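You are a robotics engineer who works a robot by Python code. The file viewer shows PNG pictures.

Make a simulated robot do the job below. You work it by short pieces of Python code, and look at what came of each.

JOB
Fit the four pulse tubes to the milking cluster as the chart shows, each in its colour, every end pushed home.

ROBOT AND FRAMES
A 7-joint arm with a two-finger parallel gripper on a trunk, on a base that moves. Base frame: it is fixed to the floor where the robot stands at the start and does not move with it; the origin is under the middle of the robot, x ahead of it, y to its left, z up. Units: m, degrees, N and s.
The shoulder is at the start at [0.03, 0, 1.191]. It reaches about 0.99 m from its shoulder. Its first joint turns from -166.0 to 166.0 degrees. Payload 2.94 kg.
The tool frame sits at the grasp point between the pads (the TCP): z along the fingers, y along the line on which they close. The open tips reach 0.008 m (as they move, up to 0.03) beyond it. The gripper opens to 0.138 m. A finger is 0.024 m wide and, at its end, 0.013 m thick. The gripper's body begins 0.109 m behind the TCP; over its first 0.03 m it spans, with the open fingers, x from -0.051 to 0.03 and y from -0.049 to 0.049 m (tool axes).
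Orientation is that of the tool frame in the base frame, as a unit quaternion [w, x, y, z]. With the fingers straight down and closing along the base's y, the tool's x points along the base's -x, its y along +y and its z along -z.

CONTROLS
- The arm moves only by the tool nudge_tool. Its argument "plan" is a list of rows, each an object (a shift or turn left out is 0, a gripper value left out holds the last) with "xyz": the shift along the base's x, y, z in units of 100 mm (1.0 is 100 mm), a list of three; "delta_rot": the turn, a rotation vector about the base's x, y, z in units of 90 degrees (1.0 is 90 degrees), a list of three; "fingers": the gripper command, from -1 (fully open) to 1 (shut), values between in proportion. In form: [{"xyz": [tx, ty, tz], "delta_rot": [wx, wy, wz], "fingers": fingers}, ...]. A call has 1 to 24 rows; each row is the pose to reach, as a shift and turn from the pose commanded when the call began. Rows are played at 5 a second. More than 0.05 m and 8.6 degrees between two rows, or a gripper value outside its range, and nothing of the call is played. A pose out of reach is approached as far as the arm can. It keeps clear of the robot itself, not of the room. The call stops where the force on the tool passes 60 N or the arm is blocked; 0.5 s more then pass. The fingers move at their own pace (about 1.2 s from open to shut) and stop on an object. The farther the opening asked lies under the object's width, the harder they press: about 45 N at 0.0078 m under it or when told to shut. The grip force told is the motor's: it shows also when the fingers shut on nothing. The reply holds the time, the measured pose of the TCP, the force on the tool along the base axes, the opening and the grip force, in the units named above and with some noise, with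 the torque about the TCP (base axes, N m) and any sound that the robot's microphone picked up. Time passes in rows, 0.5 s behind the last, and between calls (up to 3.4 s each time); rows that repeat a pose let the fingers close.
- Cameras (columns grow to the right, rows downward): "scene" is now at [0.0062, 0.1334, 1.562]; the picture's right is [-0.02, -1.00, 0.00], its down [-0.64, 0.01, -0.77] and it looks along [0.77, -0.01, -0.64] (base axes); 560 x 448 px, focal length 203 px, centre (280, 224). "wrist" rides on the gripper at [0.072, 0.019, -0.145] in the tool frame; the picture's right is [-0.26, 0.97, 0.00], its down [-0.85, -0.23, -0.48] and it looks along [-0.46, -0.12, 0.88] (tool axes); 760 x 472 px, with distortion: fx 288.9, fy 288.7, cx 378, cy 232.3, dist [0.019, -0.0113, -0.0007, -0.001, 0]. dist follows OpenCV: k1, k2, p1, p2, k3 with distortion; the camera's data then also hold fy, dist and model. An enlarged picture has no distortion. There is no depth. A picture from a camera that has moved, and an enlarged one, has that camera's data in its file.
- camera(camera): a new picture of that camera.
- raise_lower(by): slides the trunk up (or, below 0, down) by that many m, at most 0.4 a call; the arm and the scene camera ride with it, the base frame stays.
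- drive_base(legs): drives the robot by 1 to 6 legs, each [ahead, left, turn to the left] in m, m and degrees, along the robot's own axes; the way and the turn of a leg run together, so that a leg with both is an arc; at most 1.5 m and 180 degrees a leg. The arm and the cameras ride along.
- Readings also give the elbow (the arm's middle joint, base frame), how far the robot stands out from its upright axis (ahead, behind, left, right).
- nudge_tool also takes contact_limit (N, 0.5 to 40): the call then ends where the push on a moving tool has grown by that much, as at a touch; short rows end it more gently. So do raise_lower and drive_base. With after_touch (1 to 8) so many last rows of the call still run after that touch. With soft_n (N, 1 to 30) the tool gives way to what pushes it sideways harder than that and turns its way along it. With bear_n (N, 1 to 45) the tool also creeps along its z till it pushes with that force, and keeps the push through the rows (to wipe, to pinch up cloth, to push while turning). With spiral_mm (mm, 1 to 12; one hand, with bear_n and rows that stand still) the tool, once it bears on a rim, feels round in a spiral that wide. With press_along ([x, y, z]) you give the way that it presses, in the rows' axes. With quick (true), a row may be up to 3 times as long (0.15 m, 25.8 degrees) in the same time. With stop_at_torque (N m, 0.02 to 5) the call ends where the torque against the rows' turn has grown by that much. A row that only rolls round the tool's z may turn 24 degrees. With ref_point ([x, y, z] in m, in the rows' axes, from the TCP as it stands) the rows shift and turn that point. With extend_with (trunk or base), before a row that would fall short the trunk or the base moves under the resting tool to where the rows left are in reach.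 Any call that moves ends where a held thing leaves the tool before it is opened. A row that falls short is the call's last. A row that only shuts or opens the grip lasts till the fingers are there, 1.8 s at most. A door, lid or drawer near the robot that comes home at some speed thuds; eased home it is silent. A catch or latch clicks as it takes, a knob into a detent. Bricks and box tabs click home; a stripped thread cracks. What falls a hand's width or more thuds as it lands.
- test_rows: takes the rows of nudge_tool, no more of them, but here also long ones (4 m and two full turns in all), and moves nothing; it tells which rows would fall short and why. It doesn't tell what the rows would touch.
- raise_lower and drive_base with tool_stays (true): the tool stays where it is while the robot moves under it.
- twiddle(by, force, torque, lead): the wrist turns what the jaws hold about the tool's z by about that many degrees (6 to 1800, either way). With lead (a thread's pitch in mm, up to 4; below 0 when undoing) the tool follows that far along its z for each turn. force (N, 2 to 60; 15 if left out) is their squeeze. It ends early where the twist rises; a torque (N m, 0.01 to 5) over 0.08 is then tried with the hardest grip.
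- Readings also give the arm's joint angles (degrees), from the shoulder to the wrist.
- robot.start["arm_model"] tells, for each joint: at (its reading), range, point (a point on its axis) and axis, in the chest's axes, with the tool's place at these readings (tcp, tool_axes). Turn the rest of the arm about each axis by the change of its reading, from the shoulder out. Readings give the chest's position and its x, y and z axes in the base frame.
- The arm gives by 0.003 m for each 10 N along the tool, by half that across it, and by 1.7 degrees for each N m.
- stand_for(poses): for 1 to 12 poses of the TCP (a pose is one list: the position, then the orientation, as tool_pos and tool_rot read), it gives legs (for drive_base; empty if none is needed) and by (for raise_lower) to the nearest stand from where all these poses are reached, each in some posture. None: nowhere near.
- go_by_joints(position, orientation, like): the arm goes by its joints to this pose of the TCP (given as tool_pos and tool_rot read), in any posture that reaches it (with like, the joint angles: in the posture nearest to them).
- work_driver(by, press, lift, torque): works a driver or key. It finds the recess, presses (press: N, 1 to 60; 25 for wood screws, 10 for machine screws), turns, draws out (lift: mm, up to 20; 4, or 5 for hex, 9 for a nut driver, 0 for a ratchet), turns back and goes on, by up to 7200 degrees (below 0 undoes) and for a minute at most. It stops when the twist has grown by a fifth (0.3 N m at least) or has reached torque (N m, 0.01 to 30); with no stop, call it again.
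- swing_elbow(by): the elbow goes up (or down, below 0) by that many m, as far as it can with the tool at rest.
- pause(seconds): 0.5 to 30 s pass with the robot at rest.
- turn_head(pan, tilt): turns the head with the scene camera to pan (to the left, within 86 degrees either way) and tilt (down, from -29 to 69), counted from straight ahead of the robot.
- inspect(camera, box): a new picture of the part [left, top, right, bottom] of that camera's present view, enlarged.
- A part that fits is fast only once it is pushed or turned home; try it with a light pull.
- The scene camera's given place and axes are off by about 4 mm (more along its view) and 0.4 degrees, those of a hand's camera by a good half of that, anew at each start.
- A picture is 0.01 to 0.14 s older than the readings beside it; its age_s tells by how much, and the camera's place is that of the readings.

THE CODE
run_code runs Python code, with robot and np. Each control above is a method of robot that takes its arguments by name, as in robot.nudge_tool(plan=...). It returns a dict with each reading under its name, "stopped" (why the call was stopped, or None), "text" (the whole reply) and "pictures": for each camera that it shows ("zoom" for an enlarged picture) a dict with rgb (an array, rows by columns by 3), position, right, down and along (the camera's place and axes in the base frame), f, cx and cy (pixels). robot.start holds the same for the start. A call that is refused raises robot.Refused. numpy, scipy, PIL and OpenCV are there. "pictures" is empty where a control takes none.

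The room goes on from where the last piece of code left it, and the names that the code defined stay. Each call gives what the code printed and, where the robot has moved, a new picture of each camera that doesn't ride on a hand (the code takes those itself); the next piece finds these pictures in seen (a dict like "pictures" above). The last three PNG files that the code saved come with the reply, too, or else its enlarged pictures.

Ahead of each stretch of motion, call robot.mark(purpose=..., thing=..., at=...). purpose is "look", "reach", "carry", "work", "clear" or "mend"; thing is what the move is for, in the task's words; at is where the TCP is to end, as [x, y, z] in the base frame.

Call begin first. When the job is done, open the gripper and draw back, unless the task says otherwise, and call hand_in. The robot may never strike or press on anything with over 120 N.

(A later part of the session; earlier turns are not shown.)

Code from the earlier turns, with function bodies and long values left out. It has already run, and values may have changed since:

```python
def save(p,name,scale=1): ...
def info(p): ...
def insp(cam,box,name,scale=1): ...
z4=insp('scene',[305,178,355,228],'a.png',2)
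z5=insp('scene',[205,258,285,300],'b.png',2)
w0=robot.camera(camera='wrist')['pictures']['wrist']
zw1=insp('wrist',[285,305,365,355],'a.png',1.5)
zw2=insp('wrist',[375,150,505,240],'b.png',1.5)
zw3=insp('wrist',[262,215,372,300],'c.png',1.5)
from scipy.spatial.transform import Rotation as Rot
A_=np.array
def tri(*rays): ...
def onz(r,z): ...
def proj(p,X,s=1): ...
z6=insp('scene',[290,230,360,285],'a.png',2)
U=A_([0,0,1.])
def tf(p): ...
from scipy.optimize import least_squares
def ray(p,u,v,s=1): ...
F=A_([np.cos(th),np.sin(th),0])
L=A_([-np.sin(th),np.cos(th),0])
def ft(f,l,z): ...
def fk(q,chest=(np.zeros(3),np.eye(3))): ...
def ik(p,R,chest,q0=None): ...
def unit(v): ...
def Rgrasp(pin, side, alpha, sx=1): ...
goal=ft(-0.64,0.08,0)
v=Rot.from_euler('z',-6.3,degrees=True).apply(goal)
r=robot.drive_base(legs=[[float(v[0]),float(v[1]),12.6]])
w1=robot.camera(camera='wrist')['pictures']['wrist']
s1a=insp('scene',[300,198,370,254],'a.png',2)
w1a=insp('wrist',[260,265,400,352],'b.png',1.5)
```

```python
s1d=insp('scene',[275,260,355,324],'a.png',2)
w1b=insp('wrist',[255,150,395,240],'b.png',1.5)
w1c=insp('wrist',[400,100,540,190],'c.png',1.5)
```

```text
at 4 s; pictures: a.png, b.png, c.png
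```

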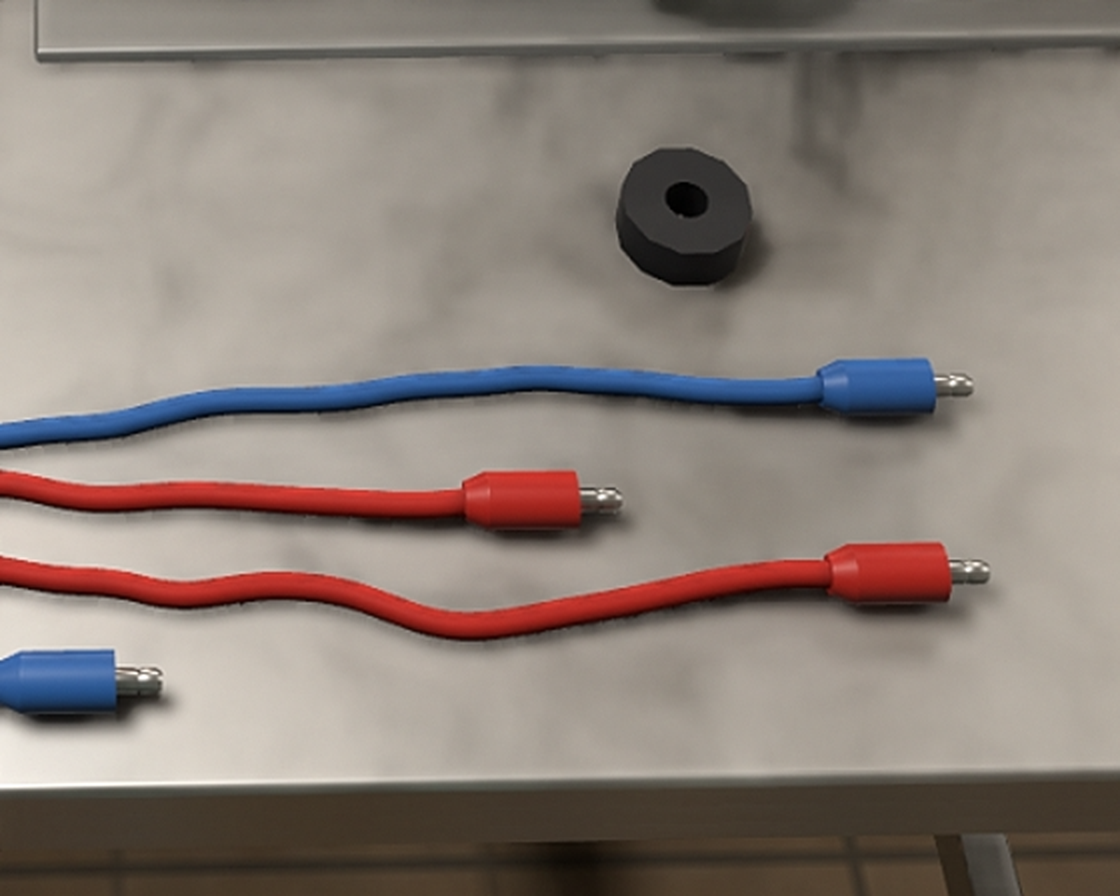

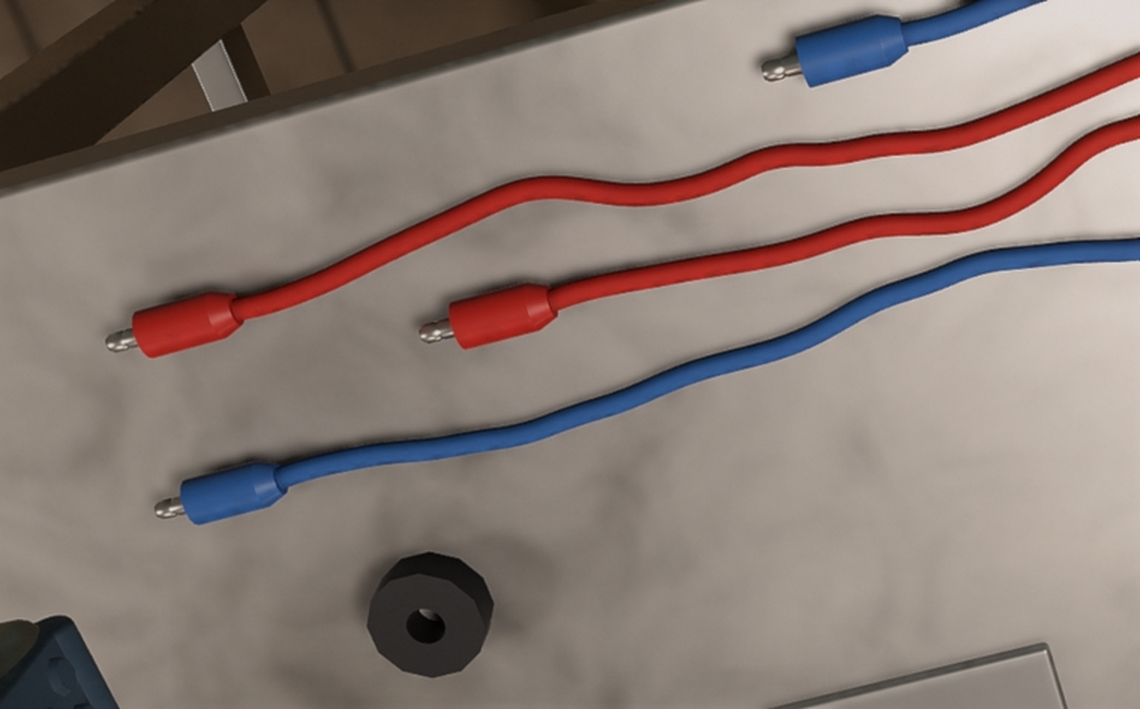

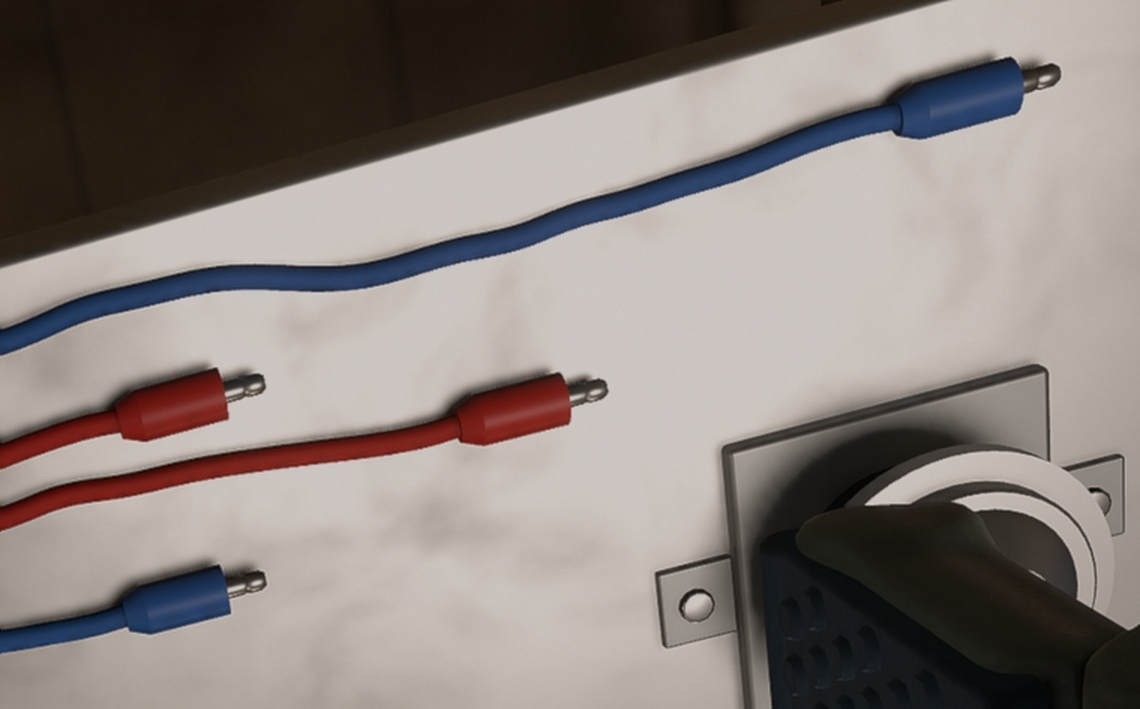

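```python
OBS=[]
def add(cam,p,s,d,sig=0.7):
    for n,(u,v) in d.items(): OBS.append((cam,{k:p[k] for k in p if k!='rgb'},n,u/s,v/s,sig))
add('s',z4,2,{'A':(345,632),'B':(459,614),'C':(572,597),'D':(684,579),'2':(226,275),'3':(545,233),'4':(854,190)})
add('w',zw1,1.5,{'A':(739,474),'B':(592,532),'C':(449,588),'D':(307,643)})
add('s',z5,2,{'b1L':(100,605),'r2L':(538,367),'r1L':(864,379),'b2L':(861,226)},1.2)
add('w',zw2,1.5,{'b1L':(881,76),'r2L':(546,411),'r1L':(238,470),'b2L':(288,622)},1.2)
add('s',z6,2,{'b1R':(311,657),'r2R':(674,434),'b2R':(951,287),'r1R':(1016,432),'black':(656,172)},1.2)
add('w',zw3,1.5,{'b1R':(692,136),'r2R':(450,408),'b2R':(259,596),'black':(511,653)},1.2)
add('s',s1a,2,{'A':(231,666),'B':(359,664),'C':(487,662),'D':(614,660),'2':(197,268),'3':(550,264),'4':(903,259)})
add('w',w1a,1.5,{'A':(561,147),'B':(455,171),'C':(350,195),'D':(246,218),'1':(976,464),'2':(658,528),'3':(351,590),'4':(54,650)})
add('s',s1d,2,{'b1R':(152,681),'r2R':(613,499),'b2R':(964,384),'r1R':(981,571),'black':(686,199)},1.2)
add('w',w1b,1.5,{'b1R':(772,70),'r2R':(429,333),'b2R':(164,509),'r1R':(115,342),'black':(426,625)},1.2)
add('w',w1c,1.5,{'b1L':(1050,75),'r2L':(597,389),'r1L':(255,384),'b2L':(256,580)},1.2)
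def vkey(cam,p): return (cam,)+tuple(np.round(p['position'],4))+tuple(np.round(p['along'],4))
CAL={'s':np.zeros(6),'w':np.zeros(6)};PT={}
def camR(p):
    R=np.c_[p['right'],p['down'],p['along']];u,_,vt=np.linalg.svd(R);return u@vt
def fix(p,cam):
    c=CAL[cam];R=camR(p);q=dict(p)
    q['position']=A_(p['position'])+R@c[:3];R2=R@Rot.from_rotvec(c[3:]).as_matrix()
    q['right'],q['down'],q['along']=R2.T;return q
EXTRA=[]
def bundle(verbose=True):
    names=sorted({o[2] for o in OBS});views=sorted({vkey(o[0],o[1]) for o in OBS})
    for n in names:
        if n not in PT:
            rs=[ray(o[1],o[3],o[4]) for o in OBS if o[2]==n]
            PT[n]=tri(*rs)[0] if len(rs)>1 else onz(rs[0],1.01)
    ni=A_([names.index(o[2]) for o in OBS]);vi=A_([views.index(vkey(o[0],o[1])) for o in OBS]);ci=A_([0 if o[0]=='s' else 1 for o in OBS])
    Rs=A_([camR(o[1]) for o in OBS]);ps=A_([o[1]['position'] for o in OBS]);fs=A_([o[1]['f'] for o in OBS])
    uv=A_([[o[3]-o[1]['cx'],o[4]-o[1]['cy']] for o in OBS]);sg=A_([o[5] for o in OBS])
    N=len(names)
    x0=np.r_[CAL['s'],CAL['w'],np.concatenate([PT[n] for n in names]),np.zeros(6*len(views))]
    d=np.radians
    def res(x,raw=False):
        c=x[:12].reshape(2,6);X=x[12:12+3*N].reshape(N,3);V=x[12+3*N:].reshape(-1,6)
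        e=c[ci]+V[vi]
        Y=np.einsum('nji,nj->ni',Rs,X[ni]-ps)-e[:,:3];Y=Rot.from_rotvec(e[:,3:]).inv().apply(Y)
        r=(Y[:,:2]/Y[:,2:]*fs[:,None]-uv)
        if raw: return r
        g=dict(zip(names,X));con=[]
        for a,b,c3 in ['ABC','BCD','123','234']: con+=list((g[a]+g[c3]-2*g[b])/0.0001)
        con+=[(g['A'][2]-g['D'][2])/0.0001,(g['1'][2]-g['4'][2])/0.0001,np.cross(unit(g['A']-g['D']),unit(g['1']-g['4']))[2]/0.002]
        con+=[(g[k][2]-g['b2R'][2])/0.0005 for k in ['b1L','r1L','r2L','b2L','b1R','r1R','r2R']]
        for fn in EXTRA: con+=list(fn(g))
        return np.r_[(r/sg[:,None]).ravel(),c[0]/[.003,.003,.005,d(.3),d(.3),d(.3)],c[1]/[.0016,.0016,.003,d(.17),d(.17),d(.17)],(V/[.0003,.0003,.0003,d(.04),d(.04),d(.04)]).ravel(),con]
    s=least_squares(res,x0,x_scale=0.001)
    CAL['s']=s.x[:6];CAL['w']=s.x[6:12]
    sd=np.sqrt(np.diag(np.linalg.inv(s.jac.T@s.jac)))
    for i,n in enumerate(names):
        PT[n]=s.x[12+3*i:15+3*i]
        if verbose: print(n,PT[n],tf(PT[n]),(sd[12+3*i:15+3*i]*1000).round(1))
    for k in 'sw': print(k,(CAL[k][:3]*1000).round(1),np.degrees(CAL[k][3:]).round(2))
    r=res(s.x,True);print('rms',r.std().round(2),'max',np.abs(r).max().round(2),'cost',round(2*s.cost,1),len(OBS)*2)
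bundle()
print(np.linalg.norm(PT['A']-PT['D'])/3,np.linalg.norm(PT['1']-PT['4'])/3)
```

```text
1 [0.8999 0.051  1.0073] [0.099  0.1567 1.0073] [2.9 2.  3.7]
2 [ 0.9224 -0.0465  1.0073] [0.0996 0.0566 1.0073] [3.1 2.3 3.7]
3 [ 0.9449 -0.1441  1.0073] [ 0.1003 -0.0435  1.0073] [3.4 2.7 3.7]
4 [ 0.9673 -0.2417  1.0074] [ 0.1009 -0.1437  1.0074] [3.7 3.1 3.7]
A [ 0.8152 -0.07    0.9579] [-0.0101  0.0571  0.9579] [2.5 2.3 3.5]
B [ 0.8229 -0.1031  0.9579] [-0.0098  0.0231  0.9579] [2.6 2.4 3.5]
C [ 0.8305 -0.1363  0.9579] [-0.0096 -0.011   0.9579] [2.6 2.5 3.5]
D [ 0.8381 -0.1695  0.9579] [-0.0094 -0.045   0.9579] [2.7 2.7 3.5]
b1L [0.4518 0.3854 0.8656] [-0.2654  0.5808  0.8656] [1.9 1.7 3.3]
b1R [0.5379 0.     0.8656] [-0.2654  0.1859  0.8656] [2.  2.1 3.3]
b2L [0.5805 0.1809 0.8655] [-0.1845  0.3531  0.8655] [2.  1.7 3.4]
b2R [ 0.6683 -0.2048  0.8655] [-0.1829 -0.0424  0.8655] [2.4 2.8 3.3]
black [ 0.7085 -0.1256  0.8744] [-0.1263  0.0261  0.8744] [2.6 2.6 3.9]
r1L [0.5235 0.178  0.8655] [-0.2407  0.3627  0.8655] [1.9 1.7 3.3]
r1R [ 0.612  -0.2075  0.8656] [-0.2384 -0.0328  0.8656] [2.3 2.8 3.4]
r2L [0.5292 0.2746 0.8656] [-0.214   0.4558  0.8656] [1.9 1.7 3.3]
r2R [ 0.6131 -0.1114  0.8655] [-0.2164  0.0607  0.8655] [2.2 2.4 3.4]
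s [2.2 0.4 4. ] [-0.06 -0.13 -0.06]
w [ 0.4  0.  -1.4] [ 0.02 -0.12  0.08]
rms 0.3 max 1.0 cost 17.1 114
0.03403946318898351 0.10013588134021018
at 4 s; pictures: none, as the robot has not moved
```

```python
from scipy.spatial.transform import Slerp
th=np.radians(13.0)
F=A_([np.cos(th),np.sin(th),0]);L=A_([-np.sin(th),np.cos(th),0])
M0=(PT['B']+PT['C'])/2*[1,1,0]
def q2R(q): return Rot.from_quat([q[1],q[2],q[3],q[0]]).as_matrix()
S={'p':A_(r['tool_pos']),'R':q2R(r['tool_rot']),'g':-1.0,'r':r}
def gof(o): return float(np.clip(1-2*o/0.1382,-1,1))
def path(wps,step=0.04,astep=7.0,blend=0.35,nmin=2,ease=True,start=None):
    # wps: list of (p,R); smooth path from the commanded pose, corners rounded
    p0,R0=(S['p'],S['R']) if start is None else start
    Ps=[p0]+[A_(w[0]) for w in wps];Rs=[R0]
    for w in wps: Rs.append(Rs[-1] if w[1] is None else w[1])
    ln=[max(np.linalg.norm(Ps[i+1]-Ps[i])/step,np.degrees(Rot.from_matrix(Rs[i+1]@Rs[i].T).magnitude())/astep,1e-6) for i in range(len(wps))]
    T=np.r_[0,np.cumsum(ln)];sl=Slerp(T,Rot.from_matrix(Rs));Ps=A_(Ps)
    n=max(nmin,int(np.ceil(T[-1]))+(2 if ease else 0))
    w=np.ones(n)
    if ease and n>=4: w[0]=w[-1]=0.35;w[1]=w[-2]=0.7
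    ts=np.cumsum(w)/w.sum()*T[-1];out=[]
    h=blend*min(ln)*2 if len(ln)>1 else 0
    for t in ts:
        t=min(t,T[-1]);hh=min(h,t,T[-1]-t);tt=np.clip(np.linspace(t-hh,t+hh,9),0,T[-1])
        out.append((A_([np.interp(tt,T,Ps[:,k]).mean() for k in range(3)]),sl(tt).mean().as_matrix()))
    return out
def rows(poses,g=None):
    out=[]
    for i,(p,R) in enumerate(poses):
        d={'xyz':((p-S['p'])*10).tolist(),'delta_rot':(Rot.from_matrix(R@S['R'].T).as_rotvec()/(np.pi/2)).tolist()}
        if g is not None: d['fingers']=float(g[i] if np.ndim(g) else g)
        out.append(d)
    return out
def show(r):
    print('t',r['time'],'stop',r['stopped'],'tcp',tf(r['tool_pos']),'F',(np.c_[F,L,U].T@A_(r['wrist_force'])).round(1),'T',r['ft_torque'],'open',r['opening'],r['gripper_force'],'q',r['joint angles'])
    known=('time','tool_pos','tool_rot','wrist_force','ft_torque','opening','gripper_force','joint angles','elbow','trunk travel','robot x','stands out','chest','head pan')
    ex=[l for l in r['text'].split('\n') if not l.startswith(known)]
    if ex: print('  >>',ex)
def play(poses,g=None,**kw):
    for i in range(0,len(poses),24):
        ps=poses[i:i+24];gg=g[i:i+24] if (g is not None and np.ndim(g)) else g
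        r=robot.nudge_tool(plan=rows(ps,gg),**kw);S['r']=r
        if r['stopped'] or 'bear_n' in kw or 'soft_n' in kw: S['p'],S['R']=A_(r['tool_pos']),q2R(r['tool_rot'])
        else: S['p'],S['R']=ps[-1]
        if gg is not None: S['g']=float(gg[-1] if np.ndim(gg) else gg)
        show(r)
        if r['stopped']: break
    print('  err mm',((A_(r['tool_pos'])-poses[-1][0])*1000).round(1),'deg',np.degrees(Rot.from_matrix(q2R(r['tool_rot'])@poses[-1][1].T).as_rotvec()).round(2))
    return r
def test(poses):
    k=int(np.ceil(len(poses)/24));ps=poses[::-1][::k][::-1]
    print(robot.test_rows(plan=rows(ps))['text'])
# plug size
p=fix(w1b,'w');zp=0.8655
g=lambda u,v:onz(ray(p,u,v,1.5),zp)
print('dia',np.linalg.norm(g(133,313)-g(147,358)),tf(g(133,313)),tf(g(147,358)),'tip',tf(g(106,344)),'cyl end',tf(g(209,293)),tf(g(222,339)),'back',tf(g(233,294)),tf(g(241,322)))
print(r['tool_rot'])
Rg=Rgrasp(-L,-U,40)
mid=PT['b2R']+L*0.022
hover=mid-Rg[:,2]*0.028+U*0.045+L*0.01
ps=path([(hover+U*0.08+L*0.02,Rg),(hover,Rg)],step=0.045,astep=8)
print(len(ps));test(ps)
```

```text
dia 0.014605884367894216 [-0.2366 -0.0279  0.8655] [-0.2222 -0.0302  0.8655] tip [-0.2297 -0.0402  0.8655] cyl end [-0.2363 -0.003   0.8655] [-0.2218 -0.0054  0.8655] back [-0.2341  0.0038  0.8655] [-0.2252  0.0024  0.8655]
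[0.0, -0.111, 0.994, 0.001]
16
every row is in reach
at 4 s; pictures: scene
```

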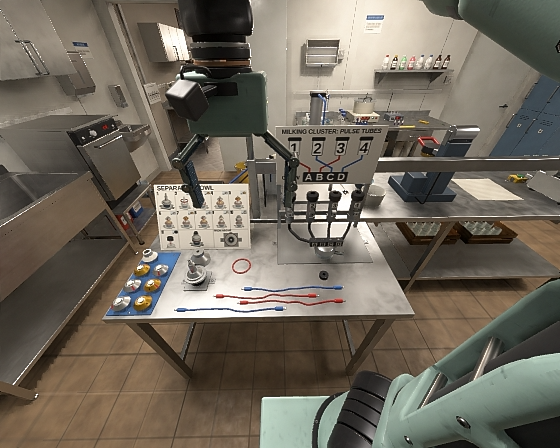

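```python
AL=35
Rg=Rgrasp(-L,-U,AL)
mid=PT['b2R']+L*0.0205
hover=mid-Rg[:,2]*0.028+U*0.035+L*0.012
ps=path([(hover+U*0.08+L*0.02,Rg),(hover,Rg)],step=0.045,astep=8)
robot.mark(purpose='reach',thing='blue pulse tube',at=hover.tolist())
r=play(ps,gof(0.028))
def cam(c='wrist'): return robot.camera(camera=c)['pictures'][c]
def proj(p,X,s=1):
    X=A_(X)-A_(p['position'])
    x=X@A_(p['right']);y=X@A_(p['down']);z=X@A_(p['along'])
    x=x/z;y=y/z
    if p.get('dist') is not None:
        k1,k2,p1,p2,k3=p['dist'];r2=x*x+y*y;k=1+k1*r2+k2*r2*r2+k3*r2**3
        x,y=x*k+2*p1*x*y+p2*(r2+2*x*x),y*k+p1*(r2+2*y*y)+2*p2*x*y
        u=p['cx']+p['f']*x;v=p['cy']+p['fy']*y
    else:
        u=p['cx']+p['f']*x;v=p['cy']+p['f']*y
    return A_([u*s,v*s]).T
def zoom(c,X,w,name=None):
    p=cam(c);H,W=p['rgb'].shape[:2];u,v=proj(fix(p,c[0]),X);h=w*H/W
    l=int(np.clip(round(u-w/2),0,W-w));t=int(np.clip(round(v-h/2),0,H-h))
    z=robot.inspect(camera=c,box=[l,t,l+w,int(round(t+h))])['pictures']['zoom']
    if name: save(z,name,2 if c=='scene' else 1.5)
    return z
save(cam(),'a.png',1.5)
w2=zoom('wrist',mid+U*0.015,160,'b.png')
s2=zoom('scene',mid+U*0.03,50,'c.png')
```

```text
t 7.2 stop None tcp [-0.174   0.0007  0.9235] F [ 0.2 -0.1  0.1] T [0.0, 0.0, 0.05] open 0.0276 0.0 q [-30.8, 41.8, -24.0, 116.5, -32.8, 36.1, -50.0]
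  >> ["joints allow a turn about the tool's z of: [300.0, -140.0]"]
  err mm [-0.4 -0.7  0. ] deg [ 0.14 -0.22  0.02]
at 7 s; pictures: scene, a.png, b.png, c.png
```

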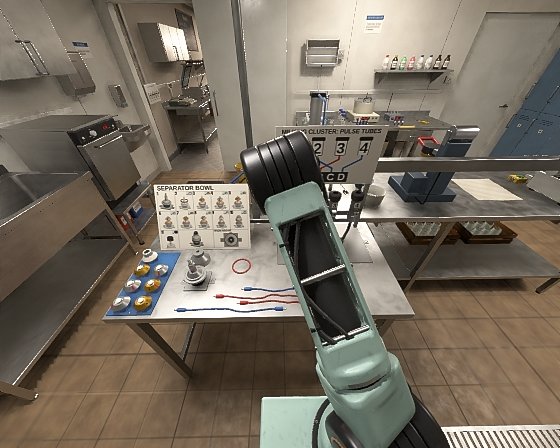

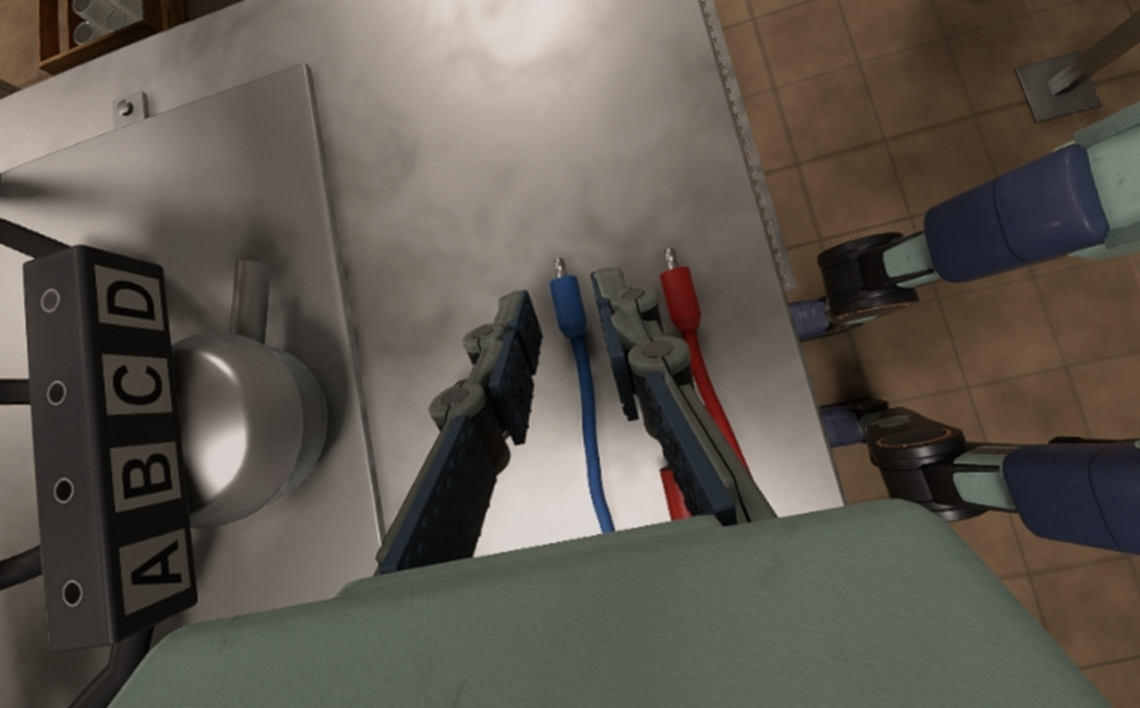

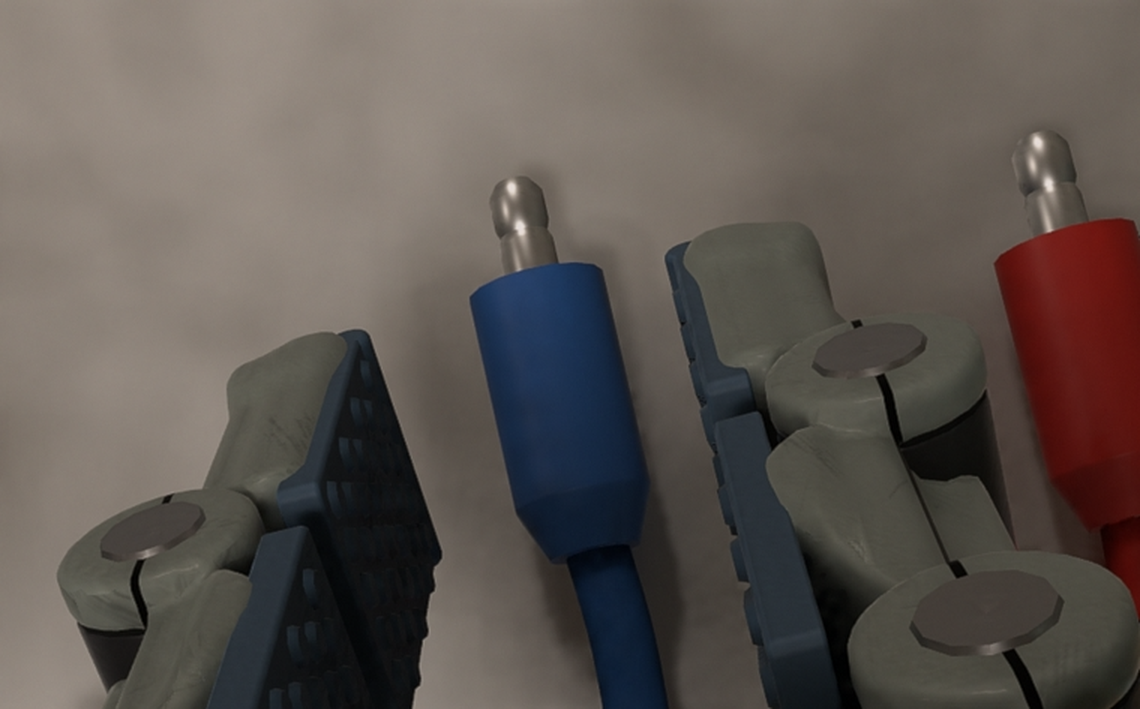

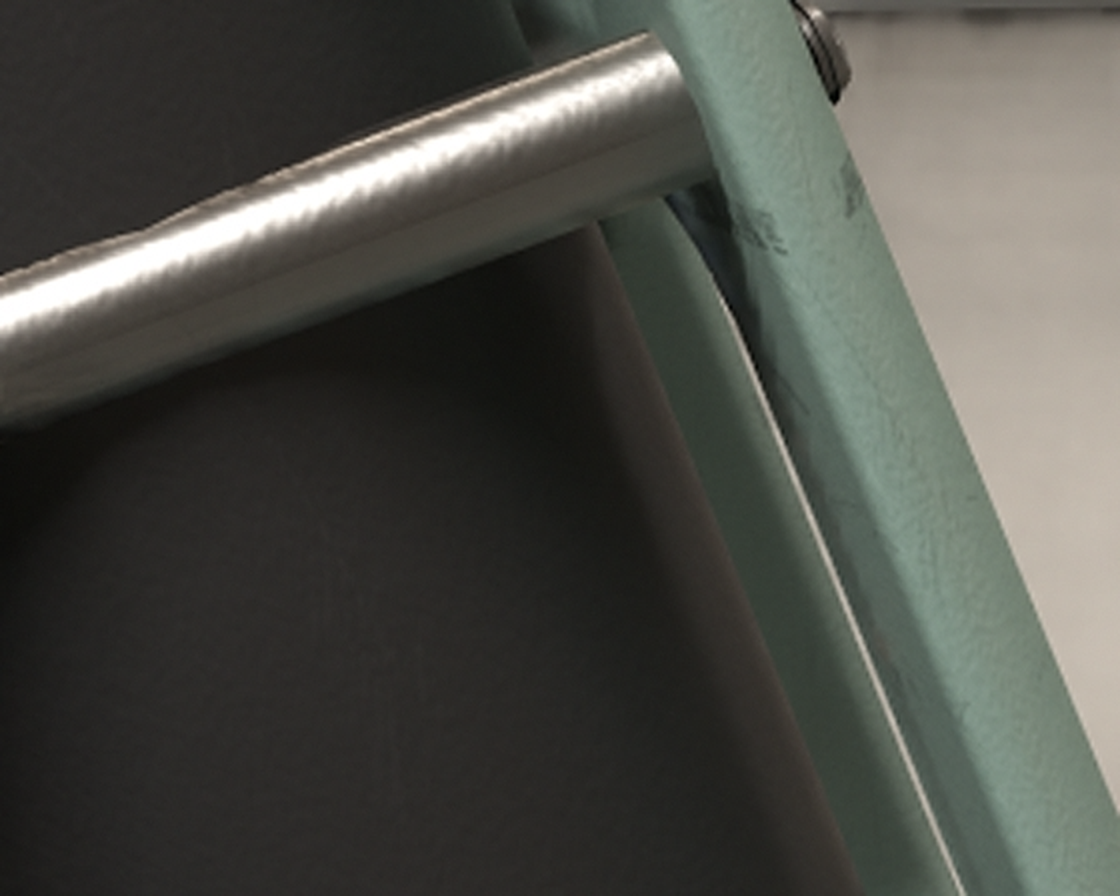

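```python
w2a=insp('wrist',[0,180,160,280],'a.png',1.5)
w2b=insp('wrist',[0,312,160,412],'b.png',1.5)
def tool(r=None):
    r=S['r'] if r is None else r
    return A_(r['tool_pos']),q2R(r['tool_rot'])
def tray(p,u,v,s=1.5,r=None):
    o,d=ray(fix(p,'w'),u,v,s);t,R=tool(r);return R.T@(o-t),R.T@d
def onax(rr,k,val): o,d=rr;return o+d*(val-o[k])/d[k]
for n,a,x in [('Lnear',(366,332),0.012),('Rnear',(666,250),0.012),('Lfar',(441,555),-0.012),('Lpadend',(318,484),0.012),('Rpadend',(703,382),0.012),('Rout',(812,228),0.012),('Lout',(228,382),0.012),('k1R',(869,346),0.0135),('k1L',(152,528),0.0135),('k1Ro',(985,365),0.011),('k2R',(985,607),0.0135),('k2Ro',(1140,620),0.011)]:
    print(n,onax(tray(w2,*a),0,x)*1000)
print(info(w2a),info(w2b))
```

```text
Lnear [ 12.     -15.6717  31.8023]
Rnear [12.     12.3162 32.973 ]
Lfar [-12.     -15.8442  33.0185]
Lpadend [ 12.     -16.7761  -0.2739]
Rpadend [12.     13.6715  0.8405]
Rout [12.     25.1528 28.8489]
Lout [ 12.     -28.3108  27.9711]
k1R [13.5    26.0653 -3.8384]
k1L [ 13.5    -29.0204  -4.3901]
k1Ro [11.     33.6368 -6.4563]
k2R [ 13.5     27.1062 -44.2814]
k2Ro [ 11.      35.0849 -45.1708]
{'position': [0.6335, -0.1393, 1.0814], 'right': [-0.9882, -0.0101, -0.1531], 'down': [0.0047, 0.9954, -0.0964], 'along': [0.1533, -0.096, -0.9835], 'f': 1363.0, 'cx': 1778.4, 'cy': 245.5, 'age_s': 0.029} {'position': [0.6335, -0.1393, 1.0814], 'right': [-0.9882, -0.0101, -0.1531], 'down': [0.0047, 0.9954, -0.0964], 'along': [0.1533, -0.096, -0.9835], 'f': 1329.6, 'cx': 1753.2, 'cy': -364.8, 'age_s': 0.029}
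at 7 s; pictures: a.png, b.png
```

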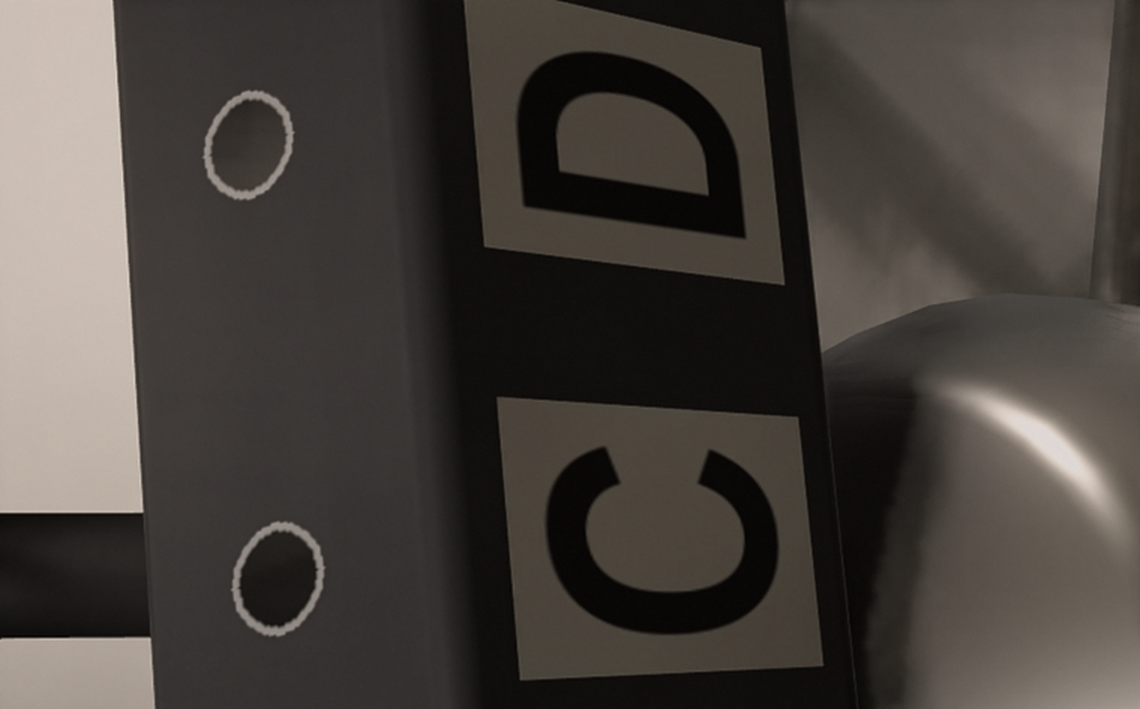

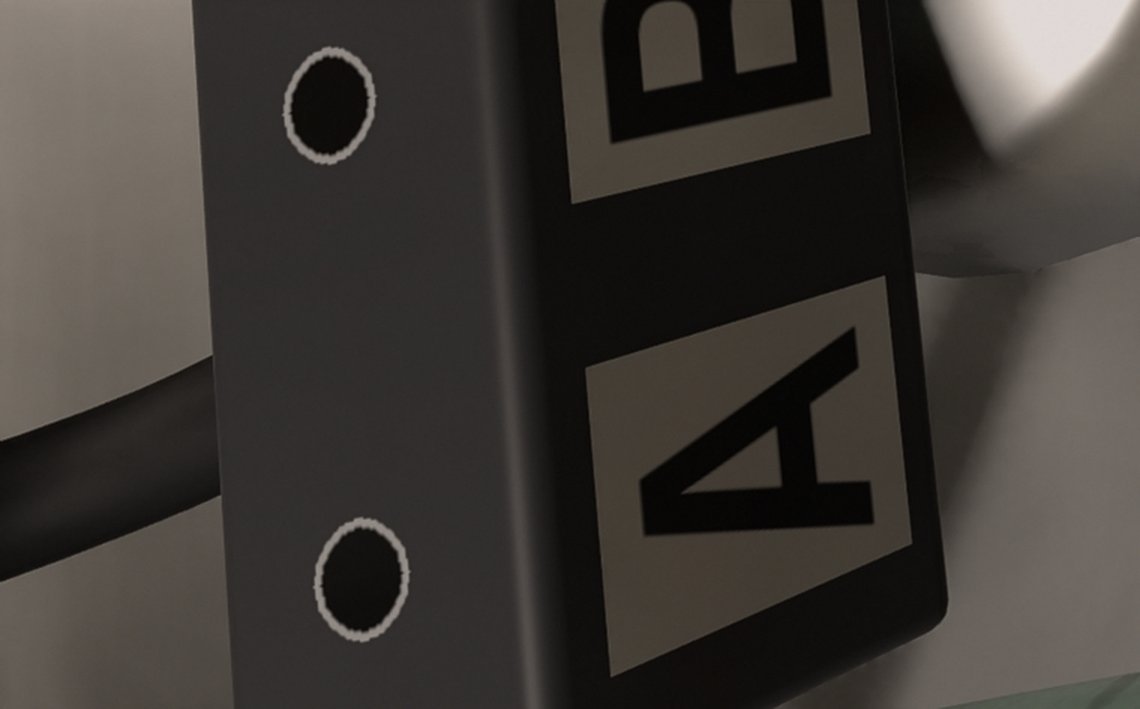

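```python
add('w',w2a,1.5,{'D':(249,145),'C':(278.5,579)},1.0)
add('w',w2b,1.5,{'B':(329.5,105.5),'A':(362,579.5)},1.0)
add('w',w2,1.5,{'b2R':(519,207),'r1R':(1043,162)},2.0)
t,R=tool();print(R.T@(A_(w2['position'])-t), R.T@camR(w2))
t0,R0=A_(robot.start['tool_pos']),q2R(robot.start['tool_rot']);print(R0.T@(A_(w0['position'])-t0),R0.T@camR(w0))
bundle()
for n,a,x in [('Lnear',(366,332),0.012),('Rnear',(666,250),0.012),('Lfar',(441,555),-0.012),('k1R',(869,346),0.0135),('k1L',(152,528),0.0135)]:
    print(n,onax(tray(w2,*a),0,x)*1000)
```

```text
[ 0.071   0.0179 -0.1431] [[-0.2597 -0.8501 -0.4582]
 [ 0.9657 -0.2285 -0.1235]
 [ 0.0003 -0.4745  0.8802]]
[ 0.0697  0.0212 -0.1455] [[-0.2619 -0.8483 -0.4602]
 [ 0.9651 -0.2308 -0.124 ]
 [-0.001  -0.4766  0.8791]]
1 [0.9032 0.0522 1.0068] [0.1132 0.1503 1.0068] [1.6 0.8 2.5]
2 [ 0.926  -0.0457  1.0068] [0.1134 0.0498 1.0068] [1.6 0.9 2.5]
3 [ 0.9488 -0.1435  1.0068] [ 0.1136 -0.0507  1.0068] [1.7 1.  2.5]
4 [ 0.9715 -0.2414  1.0068] [ 0.1138 -0.1512  1.0068] [1.9 1.1 2.5]
A [ 0.8184 -0.0693  0.9573] [0.0032 0.051  0.9573] [1.1 0.7 2.2]
B [ 0.8261 -0.1025  0.9573] [0.0033 0.0169 0.9573] [1.1 0.8 2.2]
C [ 0.8339 -0.1358  0.9573] [ 0.0034 -0.0173  0.9573] [1.1 0.8 2.2]
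D [ 0.8416 -0.1691  0.9573] [ 0.0035 -0.0514  0.9573] [1.1 0.8 2.2]
b1L [0.4533 0.3864 0.8648] [-0.2499  0.5771  0.8648] [1.2 1.1 2.3]
b1R [0.5402 0.0006 0.8648] [-0.2521  0.1817  0.8648] [1.  0.8 2.3]
b2L [0.5825 0.1818 0.8648] [-0.1701  0.3487  0.8648] [1.1 0.8 2.3]
b2R [ 0.6711 -0.2043  0.8648] [-0.1706 -0.0474  0.8648] [1.1 0.9 2.2]
black [ 0.7115 -0.1251  0.8736] [-0.1135  0.0206  0.8736] [1.6 1.  2.8]
r1L [0.5254 0.1788 0.8648] [-0.2263  0.3586  0.8648] [1.1 0.8 2.3]
r1R [ 0.6149 -0.2072  0.8647] [-0.2261 -0.0376  0.8647] [1.  0.9 2.2]
r2L [0.531  0.2756 0.8648] [-0.1992  0.4517  0.8648] [1.2 0.9 2.3]
r2R [ 0.6157 -0.111   0.8647] [-0.2036  0.056   0.8647] [1.1 0.9 2.3]
s [1.9 0.3 4.6] [ 0.03 -0.16 -0.11]
w [ 0.8  0.3 -1.2] [-0.08 -0.05  0.01]
rms 0.31 max 1.23 cost 21.3 126
Lnear [ 12.     -14.7929  29.1923]
Rnear [12.     12.7873 30.4794]
Lfar [-12.     -15.0636  31.0745]
k1R [13.5    26.359  -5.6644]
k1L [ 13.5    -27.9636  -6.4303]
at 7 s; pictures: none, as the robot has not moved
```

```python
t1,R1=A_([0.4484,0.0641,1.3746]),q2R([0.0,-0.111,0.994,0.001]);print(R1.T@(A_(w1['position'])-t1))
print(s1a['position'],s1a['along'],s2['position'],s2['along'])
for i in range(3):
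    rr=robot.camera(camera='wrist');print({k:v for k,v in rr.items() if k!='pictures'},rr['pictures']['wrist']['position'])
print(S['r']['text']);print(S['p'],S['R'].T@(A_(w2['position'])-S['p']))
print(S['r']['pictures'].keys())
ch=(A_(S['r']['chest position']),A_(S['r']['chest axes']).T)
print(fk(S['r']['joint angles'],ch)[0])
```

```text
[ 0.0701  0.021  -0.1449]
[ 0.1744 -0.0531  1.5621] [ 0.7544  0.1566 -0.6375] [ 0.1744 -0.0531  1.5623] [ 0.7545  0.1566 -0.6374]
{'stopped': None, 'text': 'taken', 'taken': ''} [ 0.6335 -0.1393  1.0814]
{'stopped': None, 'text': 'taken', 'taken': ''} [ 0.6335 -0.1393  1.0814]
{'stopped': None, 'text': 'taken', 'taken': ''} [ 0.6335 -0.1393  1.0814]
time: 7.2
tool_pos: [0.657, -0.1582, 0.9235]
tool_rot: [0.185, 0.746, -0.594, 0.236]
wrist_force: [0.2, -0.1, 0.1]
ft_torque: [0.0, 0.0, 0.05]
opening: 0.0276
gripper_force: 0.0
joint angles: [-30.8, 41.8, -24.0, 116.5, -32.8, 36.1, -50.0]
elbow: [0.4278, -0.0061, 1.4414]
joints allow a turn about the tool's z of: [300.0, -140.0]
trunk travel left (down, up): [-0.411, 0.042]
robot x, y, heading: [0.1963, -0.1827, 12.7]
stands out: [0.506, 0.283, 0.283, 0.283]
chest position: [0.1974, -0.1843, 1.19]
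chest axes: [[0.9751, 0.2217, 0.0], [-0.2217, 0.9751, 0.0], [0.0, 0.0, 1.0]]
head pan, tilt: [-1.1, 39.6]
[ 0.6574 -0.1575  0.9235] [ 0.0717  0.0192 -0.1426]
dict_keys([])
[ 0.6561 -0.1584  0.9213]
at 7 s; pictures: none, as the robot has not moved
```

```python
C0=A_([0.072,0.019,-0.145])
RC=Rot.from_matrix([R.T@camR(w2),R0.T@camR(w0)]).mean().as_matrix()
def ctool(p=None):
    p=cam() if p is None else p
    R=camR(p)@RC.T;return A_(p['position'])-R@C0,R
def tray(p,u,v,s=1.5):
    o,d=ray(fix(p,'w'),u,v,s);t,R=ctool(p);return R.T@(o-t),R.T@d
EXTRA.append(lambda g:[(np.linalg.norm(g['A']-g['D'])-0.102)/0.0003,(np.linalg.norm(g['1']-g['4'])-0.3)/0.001])
bundle()
for n,a,x in [('Lnear',(366,332),0.012),('Rnear',(666,250),0.012),('Lfar',(441,555),-0.012),('k1R',(869,346),0.0135),('k1L',(152,528),0.0135)]:
    print(n,onax(tray(w2,*a),0,x)*1000)
p=fix(w2,'w');zp=PT['b2R'][2]
g=lambda u,v:tf(onz(ray(p,u,v,1.5),zp))*1000
for n,a in [('fL',(470,298)),('fR',(602,268)),('cL',(517,515)),('cR',(650,485)),('bL',(556,562)),('bR',(641,540)),('tip',(514,177)),('ballL',(490,208)),('ballR',(547,200))]: print(n,g(*a))
```

```text
1 [0.9026 0.0521 1.0076] [0.1126 0.1503 1.0076] [1.5 0.8 2.4]
2 [ 0.9252 -0.0456  1.0075] [0.1126 0.0501 1.0075] [1.5 0.9 2.4]
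3 [ 0.9478 -0.1433  1.0075] [ 0.1127 -0.0502  1.0075] [1.5 0.9 2.4]
4 [ 0.9704 -0.2409  1.0076] [ 0.1127 -0.1504  1.0076] [1.6 1.  2.4]
A [ 0.8181 -0.0692  0.9576] [0.003  0.0511 0.9576] [1.  0.7 2.2]
B [ 0.8258 -0.1024  0.9577] [0.003  0.0171 0.9577] [1.  0.8 2.2]
C [ 0.8335 -0.1356  0.9577] [ 0.0031 -0.017   0.9577] [1.1 0.8 2.2]
D [ 0.8412 -0.1688  0.9577] [ 0.0031 -0.0511  0.9577] [1.1 0.8 2.2]
b1L [0.4536 0.3867 0.865 ] [-0.2496  0.5773  0.865 ] [1.2 1.  2.3]
b1R [0.5402 0.0008 0.865 ] [-0.252   0.1818  0.865 ] [1.  0.8 2.3]
b2L [0.5827 0.1819 0.865 ] [-0.1699  0.3488  0.865 ] [1.1 0.8 2.3]
b2R [ 0.671 -0.204  0.865] [-0.1706 -0.0471  0.865 ] [1.  0.8 2.2]
black [ 0.7112 -0.1249  0.874 ] [-0.1136  0.0209  0.874 ] [1.6 1.  2.8]
r1L [0.5256 0.179  0.865 ] [-0.2262  0.3588  0.865 ] [1.  0.8 2.3]
r1R [ 0.6148 -0.2069  0.8649] [-0.226  -0.0373  0.8649] [1.  0.8 2.2]
r2L [0.5312 0.2758 0.865 ] [-0.1989  0.4518  0.865 ] [1.1 0.9 2.3]
r2R [ 0.6157 -0.1108  0.8649] [-0.2036  0.0562  0.8649] [1.1 0.8 2.3]
s [2.3 0.5 4.6] [ 0.05 -0.2  -0.07]
w [ 0.6  0.6 -1.3] [-0.07 -0.03  0.04]
rms 0.33 max 1.28 cost 23.7 126
Lnear [ 12.     -14.24    29.0358]
Rnear [12.     13.6658 30.1738]
Lfar [-12.     -14.4369  30.3184]
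k1R [13.5    27.3561 -6.2737]
k1L [ 13.5    -27.6652  -6.7818]
fL [-163.0284  -38.4445  864.972 ]
fR [-177.8725  -37.9909  864.972 ]
cL [-162.9751  -13.7643  864.972 ]
cR [-177.7204  -13.5031  864.972 ]
bL [-166.0193   -7.7743  864.972 ]
bR [-175.4741   -7.938   864.972 ]
tip [-170.6639  -50.4423  864.972 ]
ballL [-167.3306  -47.7328  864.972 ]
ballR [-173.6543  -46.9577  864.972 ]
at 7 s; pictures: none, as the robot has not moved
```

```python
ZT=0.8575
corner=ft(-0.1705,-0.0382+0.0225,ZT)
tgt=corner-Rg@A_([-0.012,0,0.030])
bias=ctool()[0]-S['p'];print('bias',bias*1000)
tgt=tgt-bias
robot.mark(purpose='reach',thing='blue pulse tube',at=tgt.tolist())
r=play(path([(tgt+U*0.004,Rg)],step=0.015))
w3=zoom('wrist',mid,160,'a.png')
print('corner',tf(ctool(w3)[0]+ctool(w3)[1]@A_([-0.012,0,0.030])))
r=play([(tgt+U*(0.003-0.001*i),Rg) for i in range(7)],contact_limit=2.0)
w4=zoom('wrist',mid,160,'b.png')
print('corner',tf(ctool(w4)[0]+ctool(w4)[1]@A_([-0.012,0,0.030])))
```

```text
bias [ 0.7138 -0.9263 -2.0838]
t 8.4 stop None tcp [-0.1718 -0.0049  0.8957] F [ 0.6 -0.6  0.4] T [-0.03, 0.0, 0.02] open 0.0276 0.0 q [-29.8, 46.0, -24.0, 115.4, -33.3, 32.8, -48.6]
  >> ["joints allow a turn about the tool's z of: [300.0, -150.0]"]
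  err mm [-1.3  2.1  0.7] deg [ 0.16 -0.2   0.09]
corner [-0.1699 -0.0134  0.8627]
t 10.1 stop stopped in row 6: the force on the tool changed by as much as was asked; the commanded pose now lies on the row's line, as far along as the tool got tcp [-0.1708 -0.0082  0.8919] F [-0.4  0.4  0.6] T [-0.01, 0.03, 0.02] open 0.0276 0.1 q [-29.7, 46.7, -23.9, 115.2, -33.3, 32.4, -48.4]
  >> ["joints allow a turn about the tool's z of: [300.0, -150.0]", "stopped in row 6: the force on the tool changed by as much as was asked; the commanded pose now lies on the row's line, as far along as the tool got"]
  err mm [ 0.4 -0.9  3.9] deg [ 0.16 -0.2   0.09]
corner [-0.1696 -0.0144  0.8599]
at 10 s; pictures: scene, a.png, b.png
```

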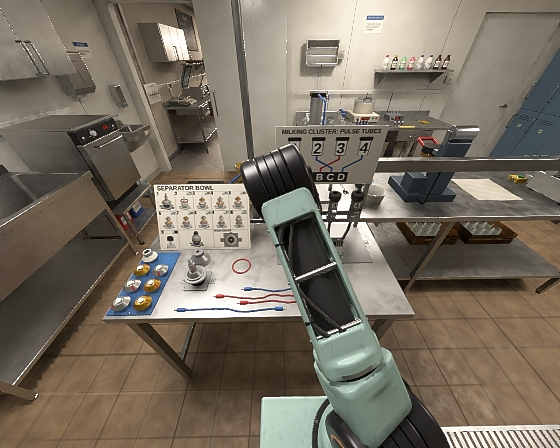

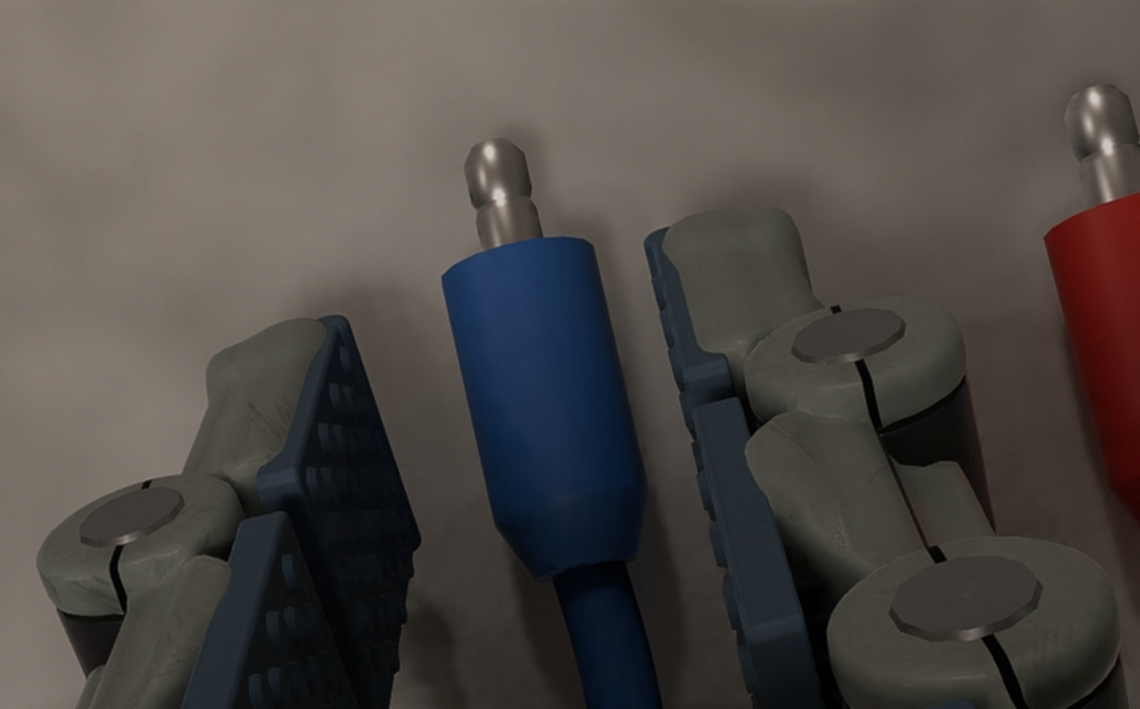

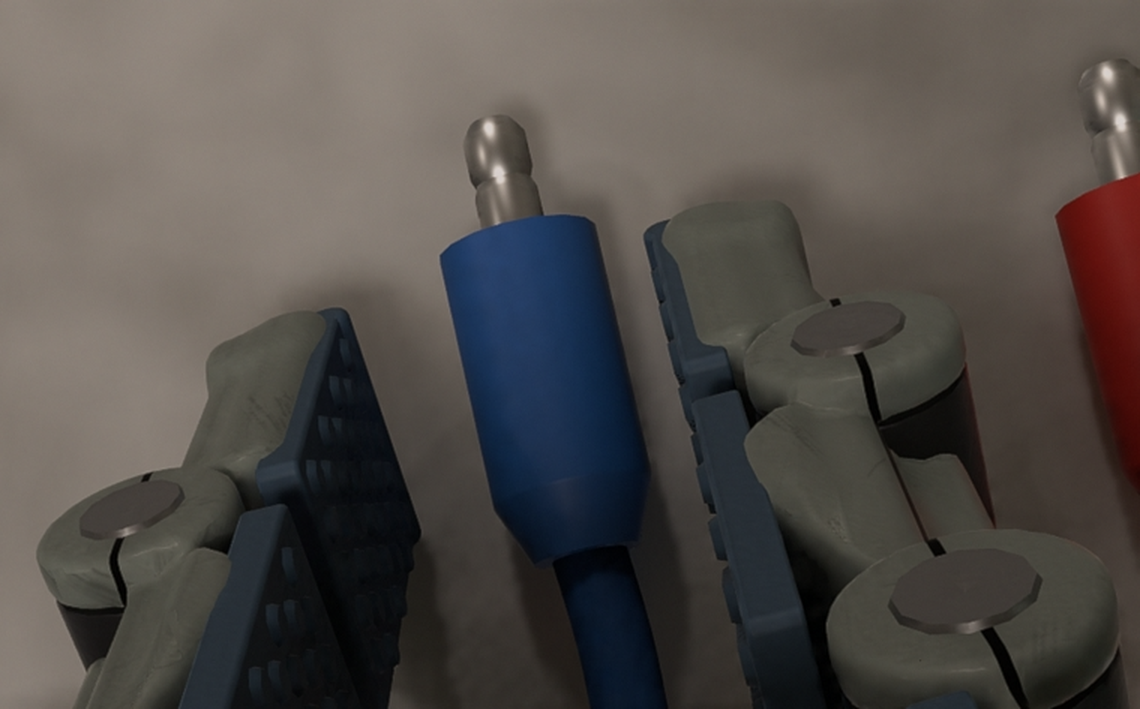

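```python
S['p']=tgt.copy();S['R']=Rg
def play(poses,g=None,**kw):
    for i in range(0,len(poses),24):
        ps=poses[i:i+24];gg=g[i:i+24] if (g is not None and np.ndim(g)) else g
        r=robot.nudge_tool(plan=rows(ps,gg),**kw);S['r']=r
        ct,cR=ctool();m=(A_(r['tool_pos'])+2*ct)/3
        if 'bear_n' in kw or 'soft_n' in kw: S['p'],S['R']=m,ps[-1][1]
        elif r['stopped']:
            al=[(S['p'],S['R'])]+list(ps);c=[]
            for (a,Ra),(b,Rb) in zip(al[:-1],al[1:]):
                t=np.clip((m-a)@(b-a)/max((b-a)@(b-a),1e-12),0,1);q=a+t*(b-a);c.append((np.linalg.norm(q-m),q,Slerp([0,1],Rot.from_matrix([Ra,Rb]))(t).as_matrix()))
            _,S['p'],S['R']=min(c,key=lambda e:e[0])
        else: S['p'],S['R']=ps[-1]
        if gg is not None: S['g']=float(gg[-1] if np.ndim(gg) else gg)
        show(r)
        if r['stopped']: break
    print('  cmd',tf(S['p']),'read-cmd',((tf(r['tool_pos'])-tf(S['p']))*1000).round(1),'cam-cmd',((tf(ct)-tf(S['p']))*1000).round(1),'deg',np.degrees(Rot.from_matrix(cR@S['R'].T).as_rotvec()).round(2))
    return r
def show(r):
    print('t',r['time'],'stop',r['stopped'],'F',(np.c_[F,L,U].T@A_(r['wrist_force'])).round(1),'T',r['ft_torque'],'open',r['opening'],r['gripper_force'],'q',r['joint angles'])
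    known=('time','tool_pos','tool_rot','wrist_force','ft_torque','opening','gripper_force','joint angles','elbow','trunk travel','robot x','stands out','chest','head pan','joints allow','stopped')
    ex=[l for l in r['text'].split('\n') if not l.startswith(known)]
    if ex: print('  >>',ex)
robot.mark(purpose='reach',thing='blue pulse tube',at=tgt.tolist())
r=play([(tgt+U*0.0006,Rg)]*3,1.0)
BOX=[300,155,460,254]
w5=insp('wrist',BOX,'a.png',1.5)
```

```text
t 11.2 stop None F [-0.7  0.3  0.7] T [-0.03, 0.02, 0.01] open 0.015 45.2 q [-29.7, 46.5, -23.9, 115.2, -33.3, 32.5, -48.4]
  >> ['mean force: [0.02, -0.09, -0.29]']
  cmd [-0.171  -0.0073  0.8916] read-cmd [ 0.9 -0.2  0.1] cam-cmd [0.7 1.2 1.3] deg [ 0.09 -0.2   0.01]
at 11 s; pictures: scene, a.png
```

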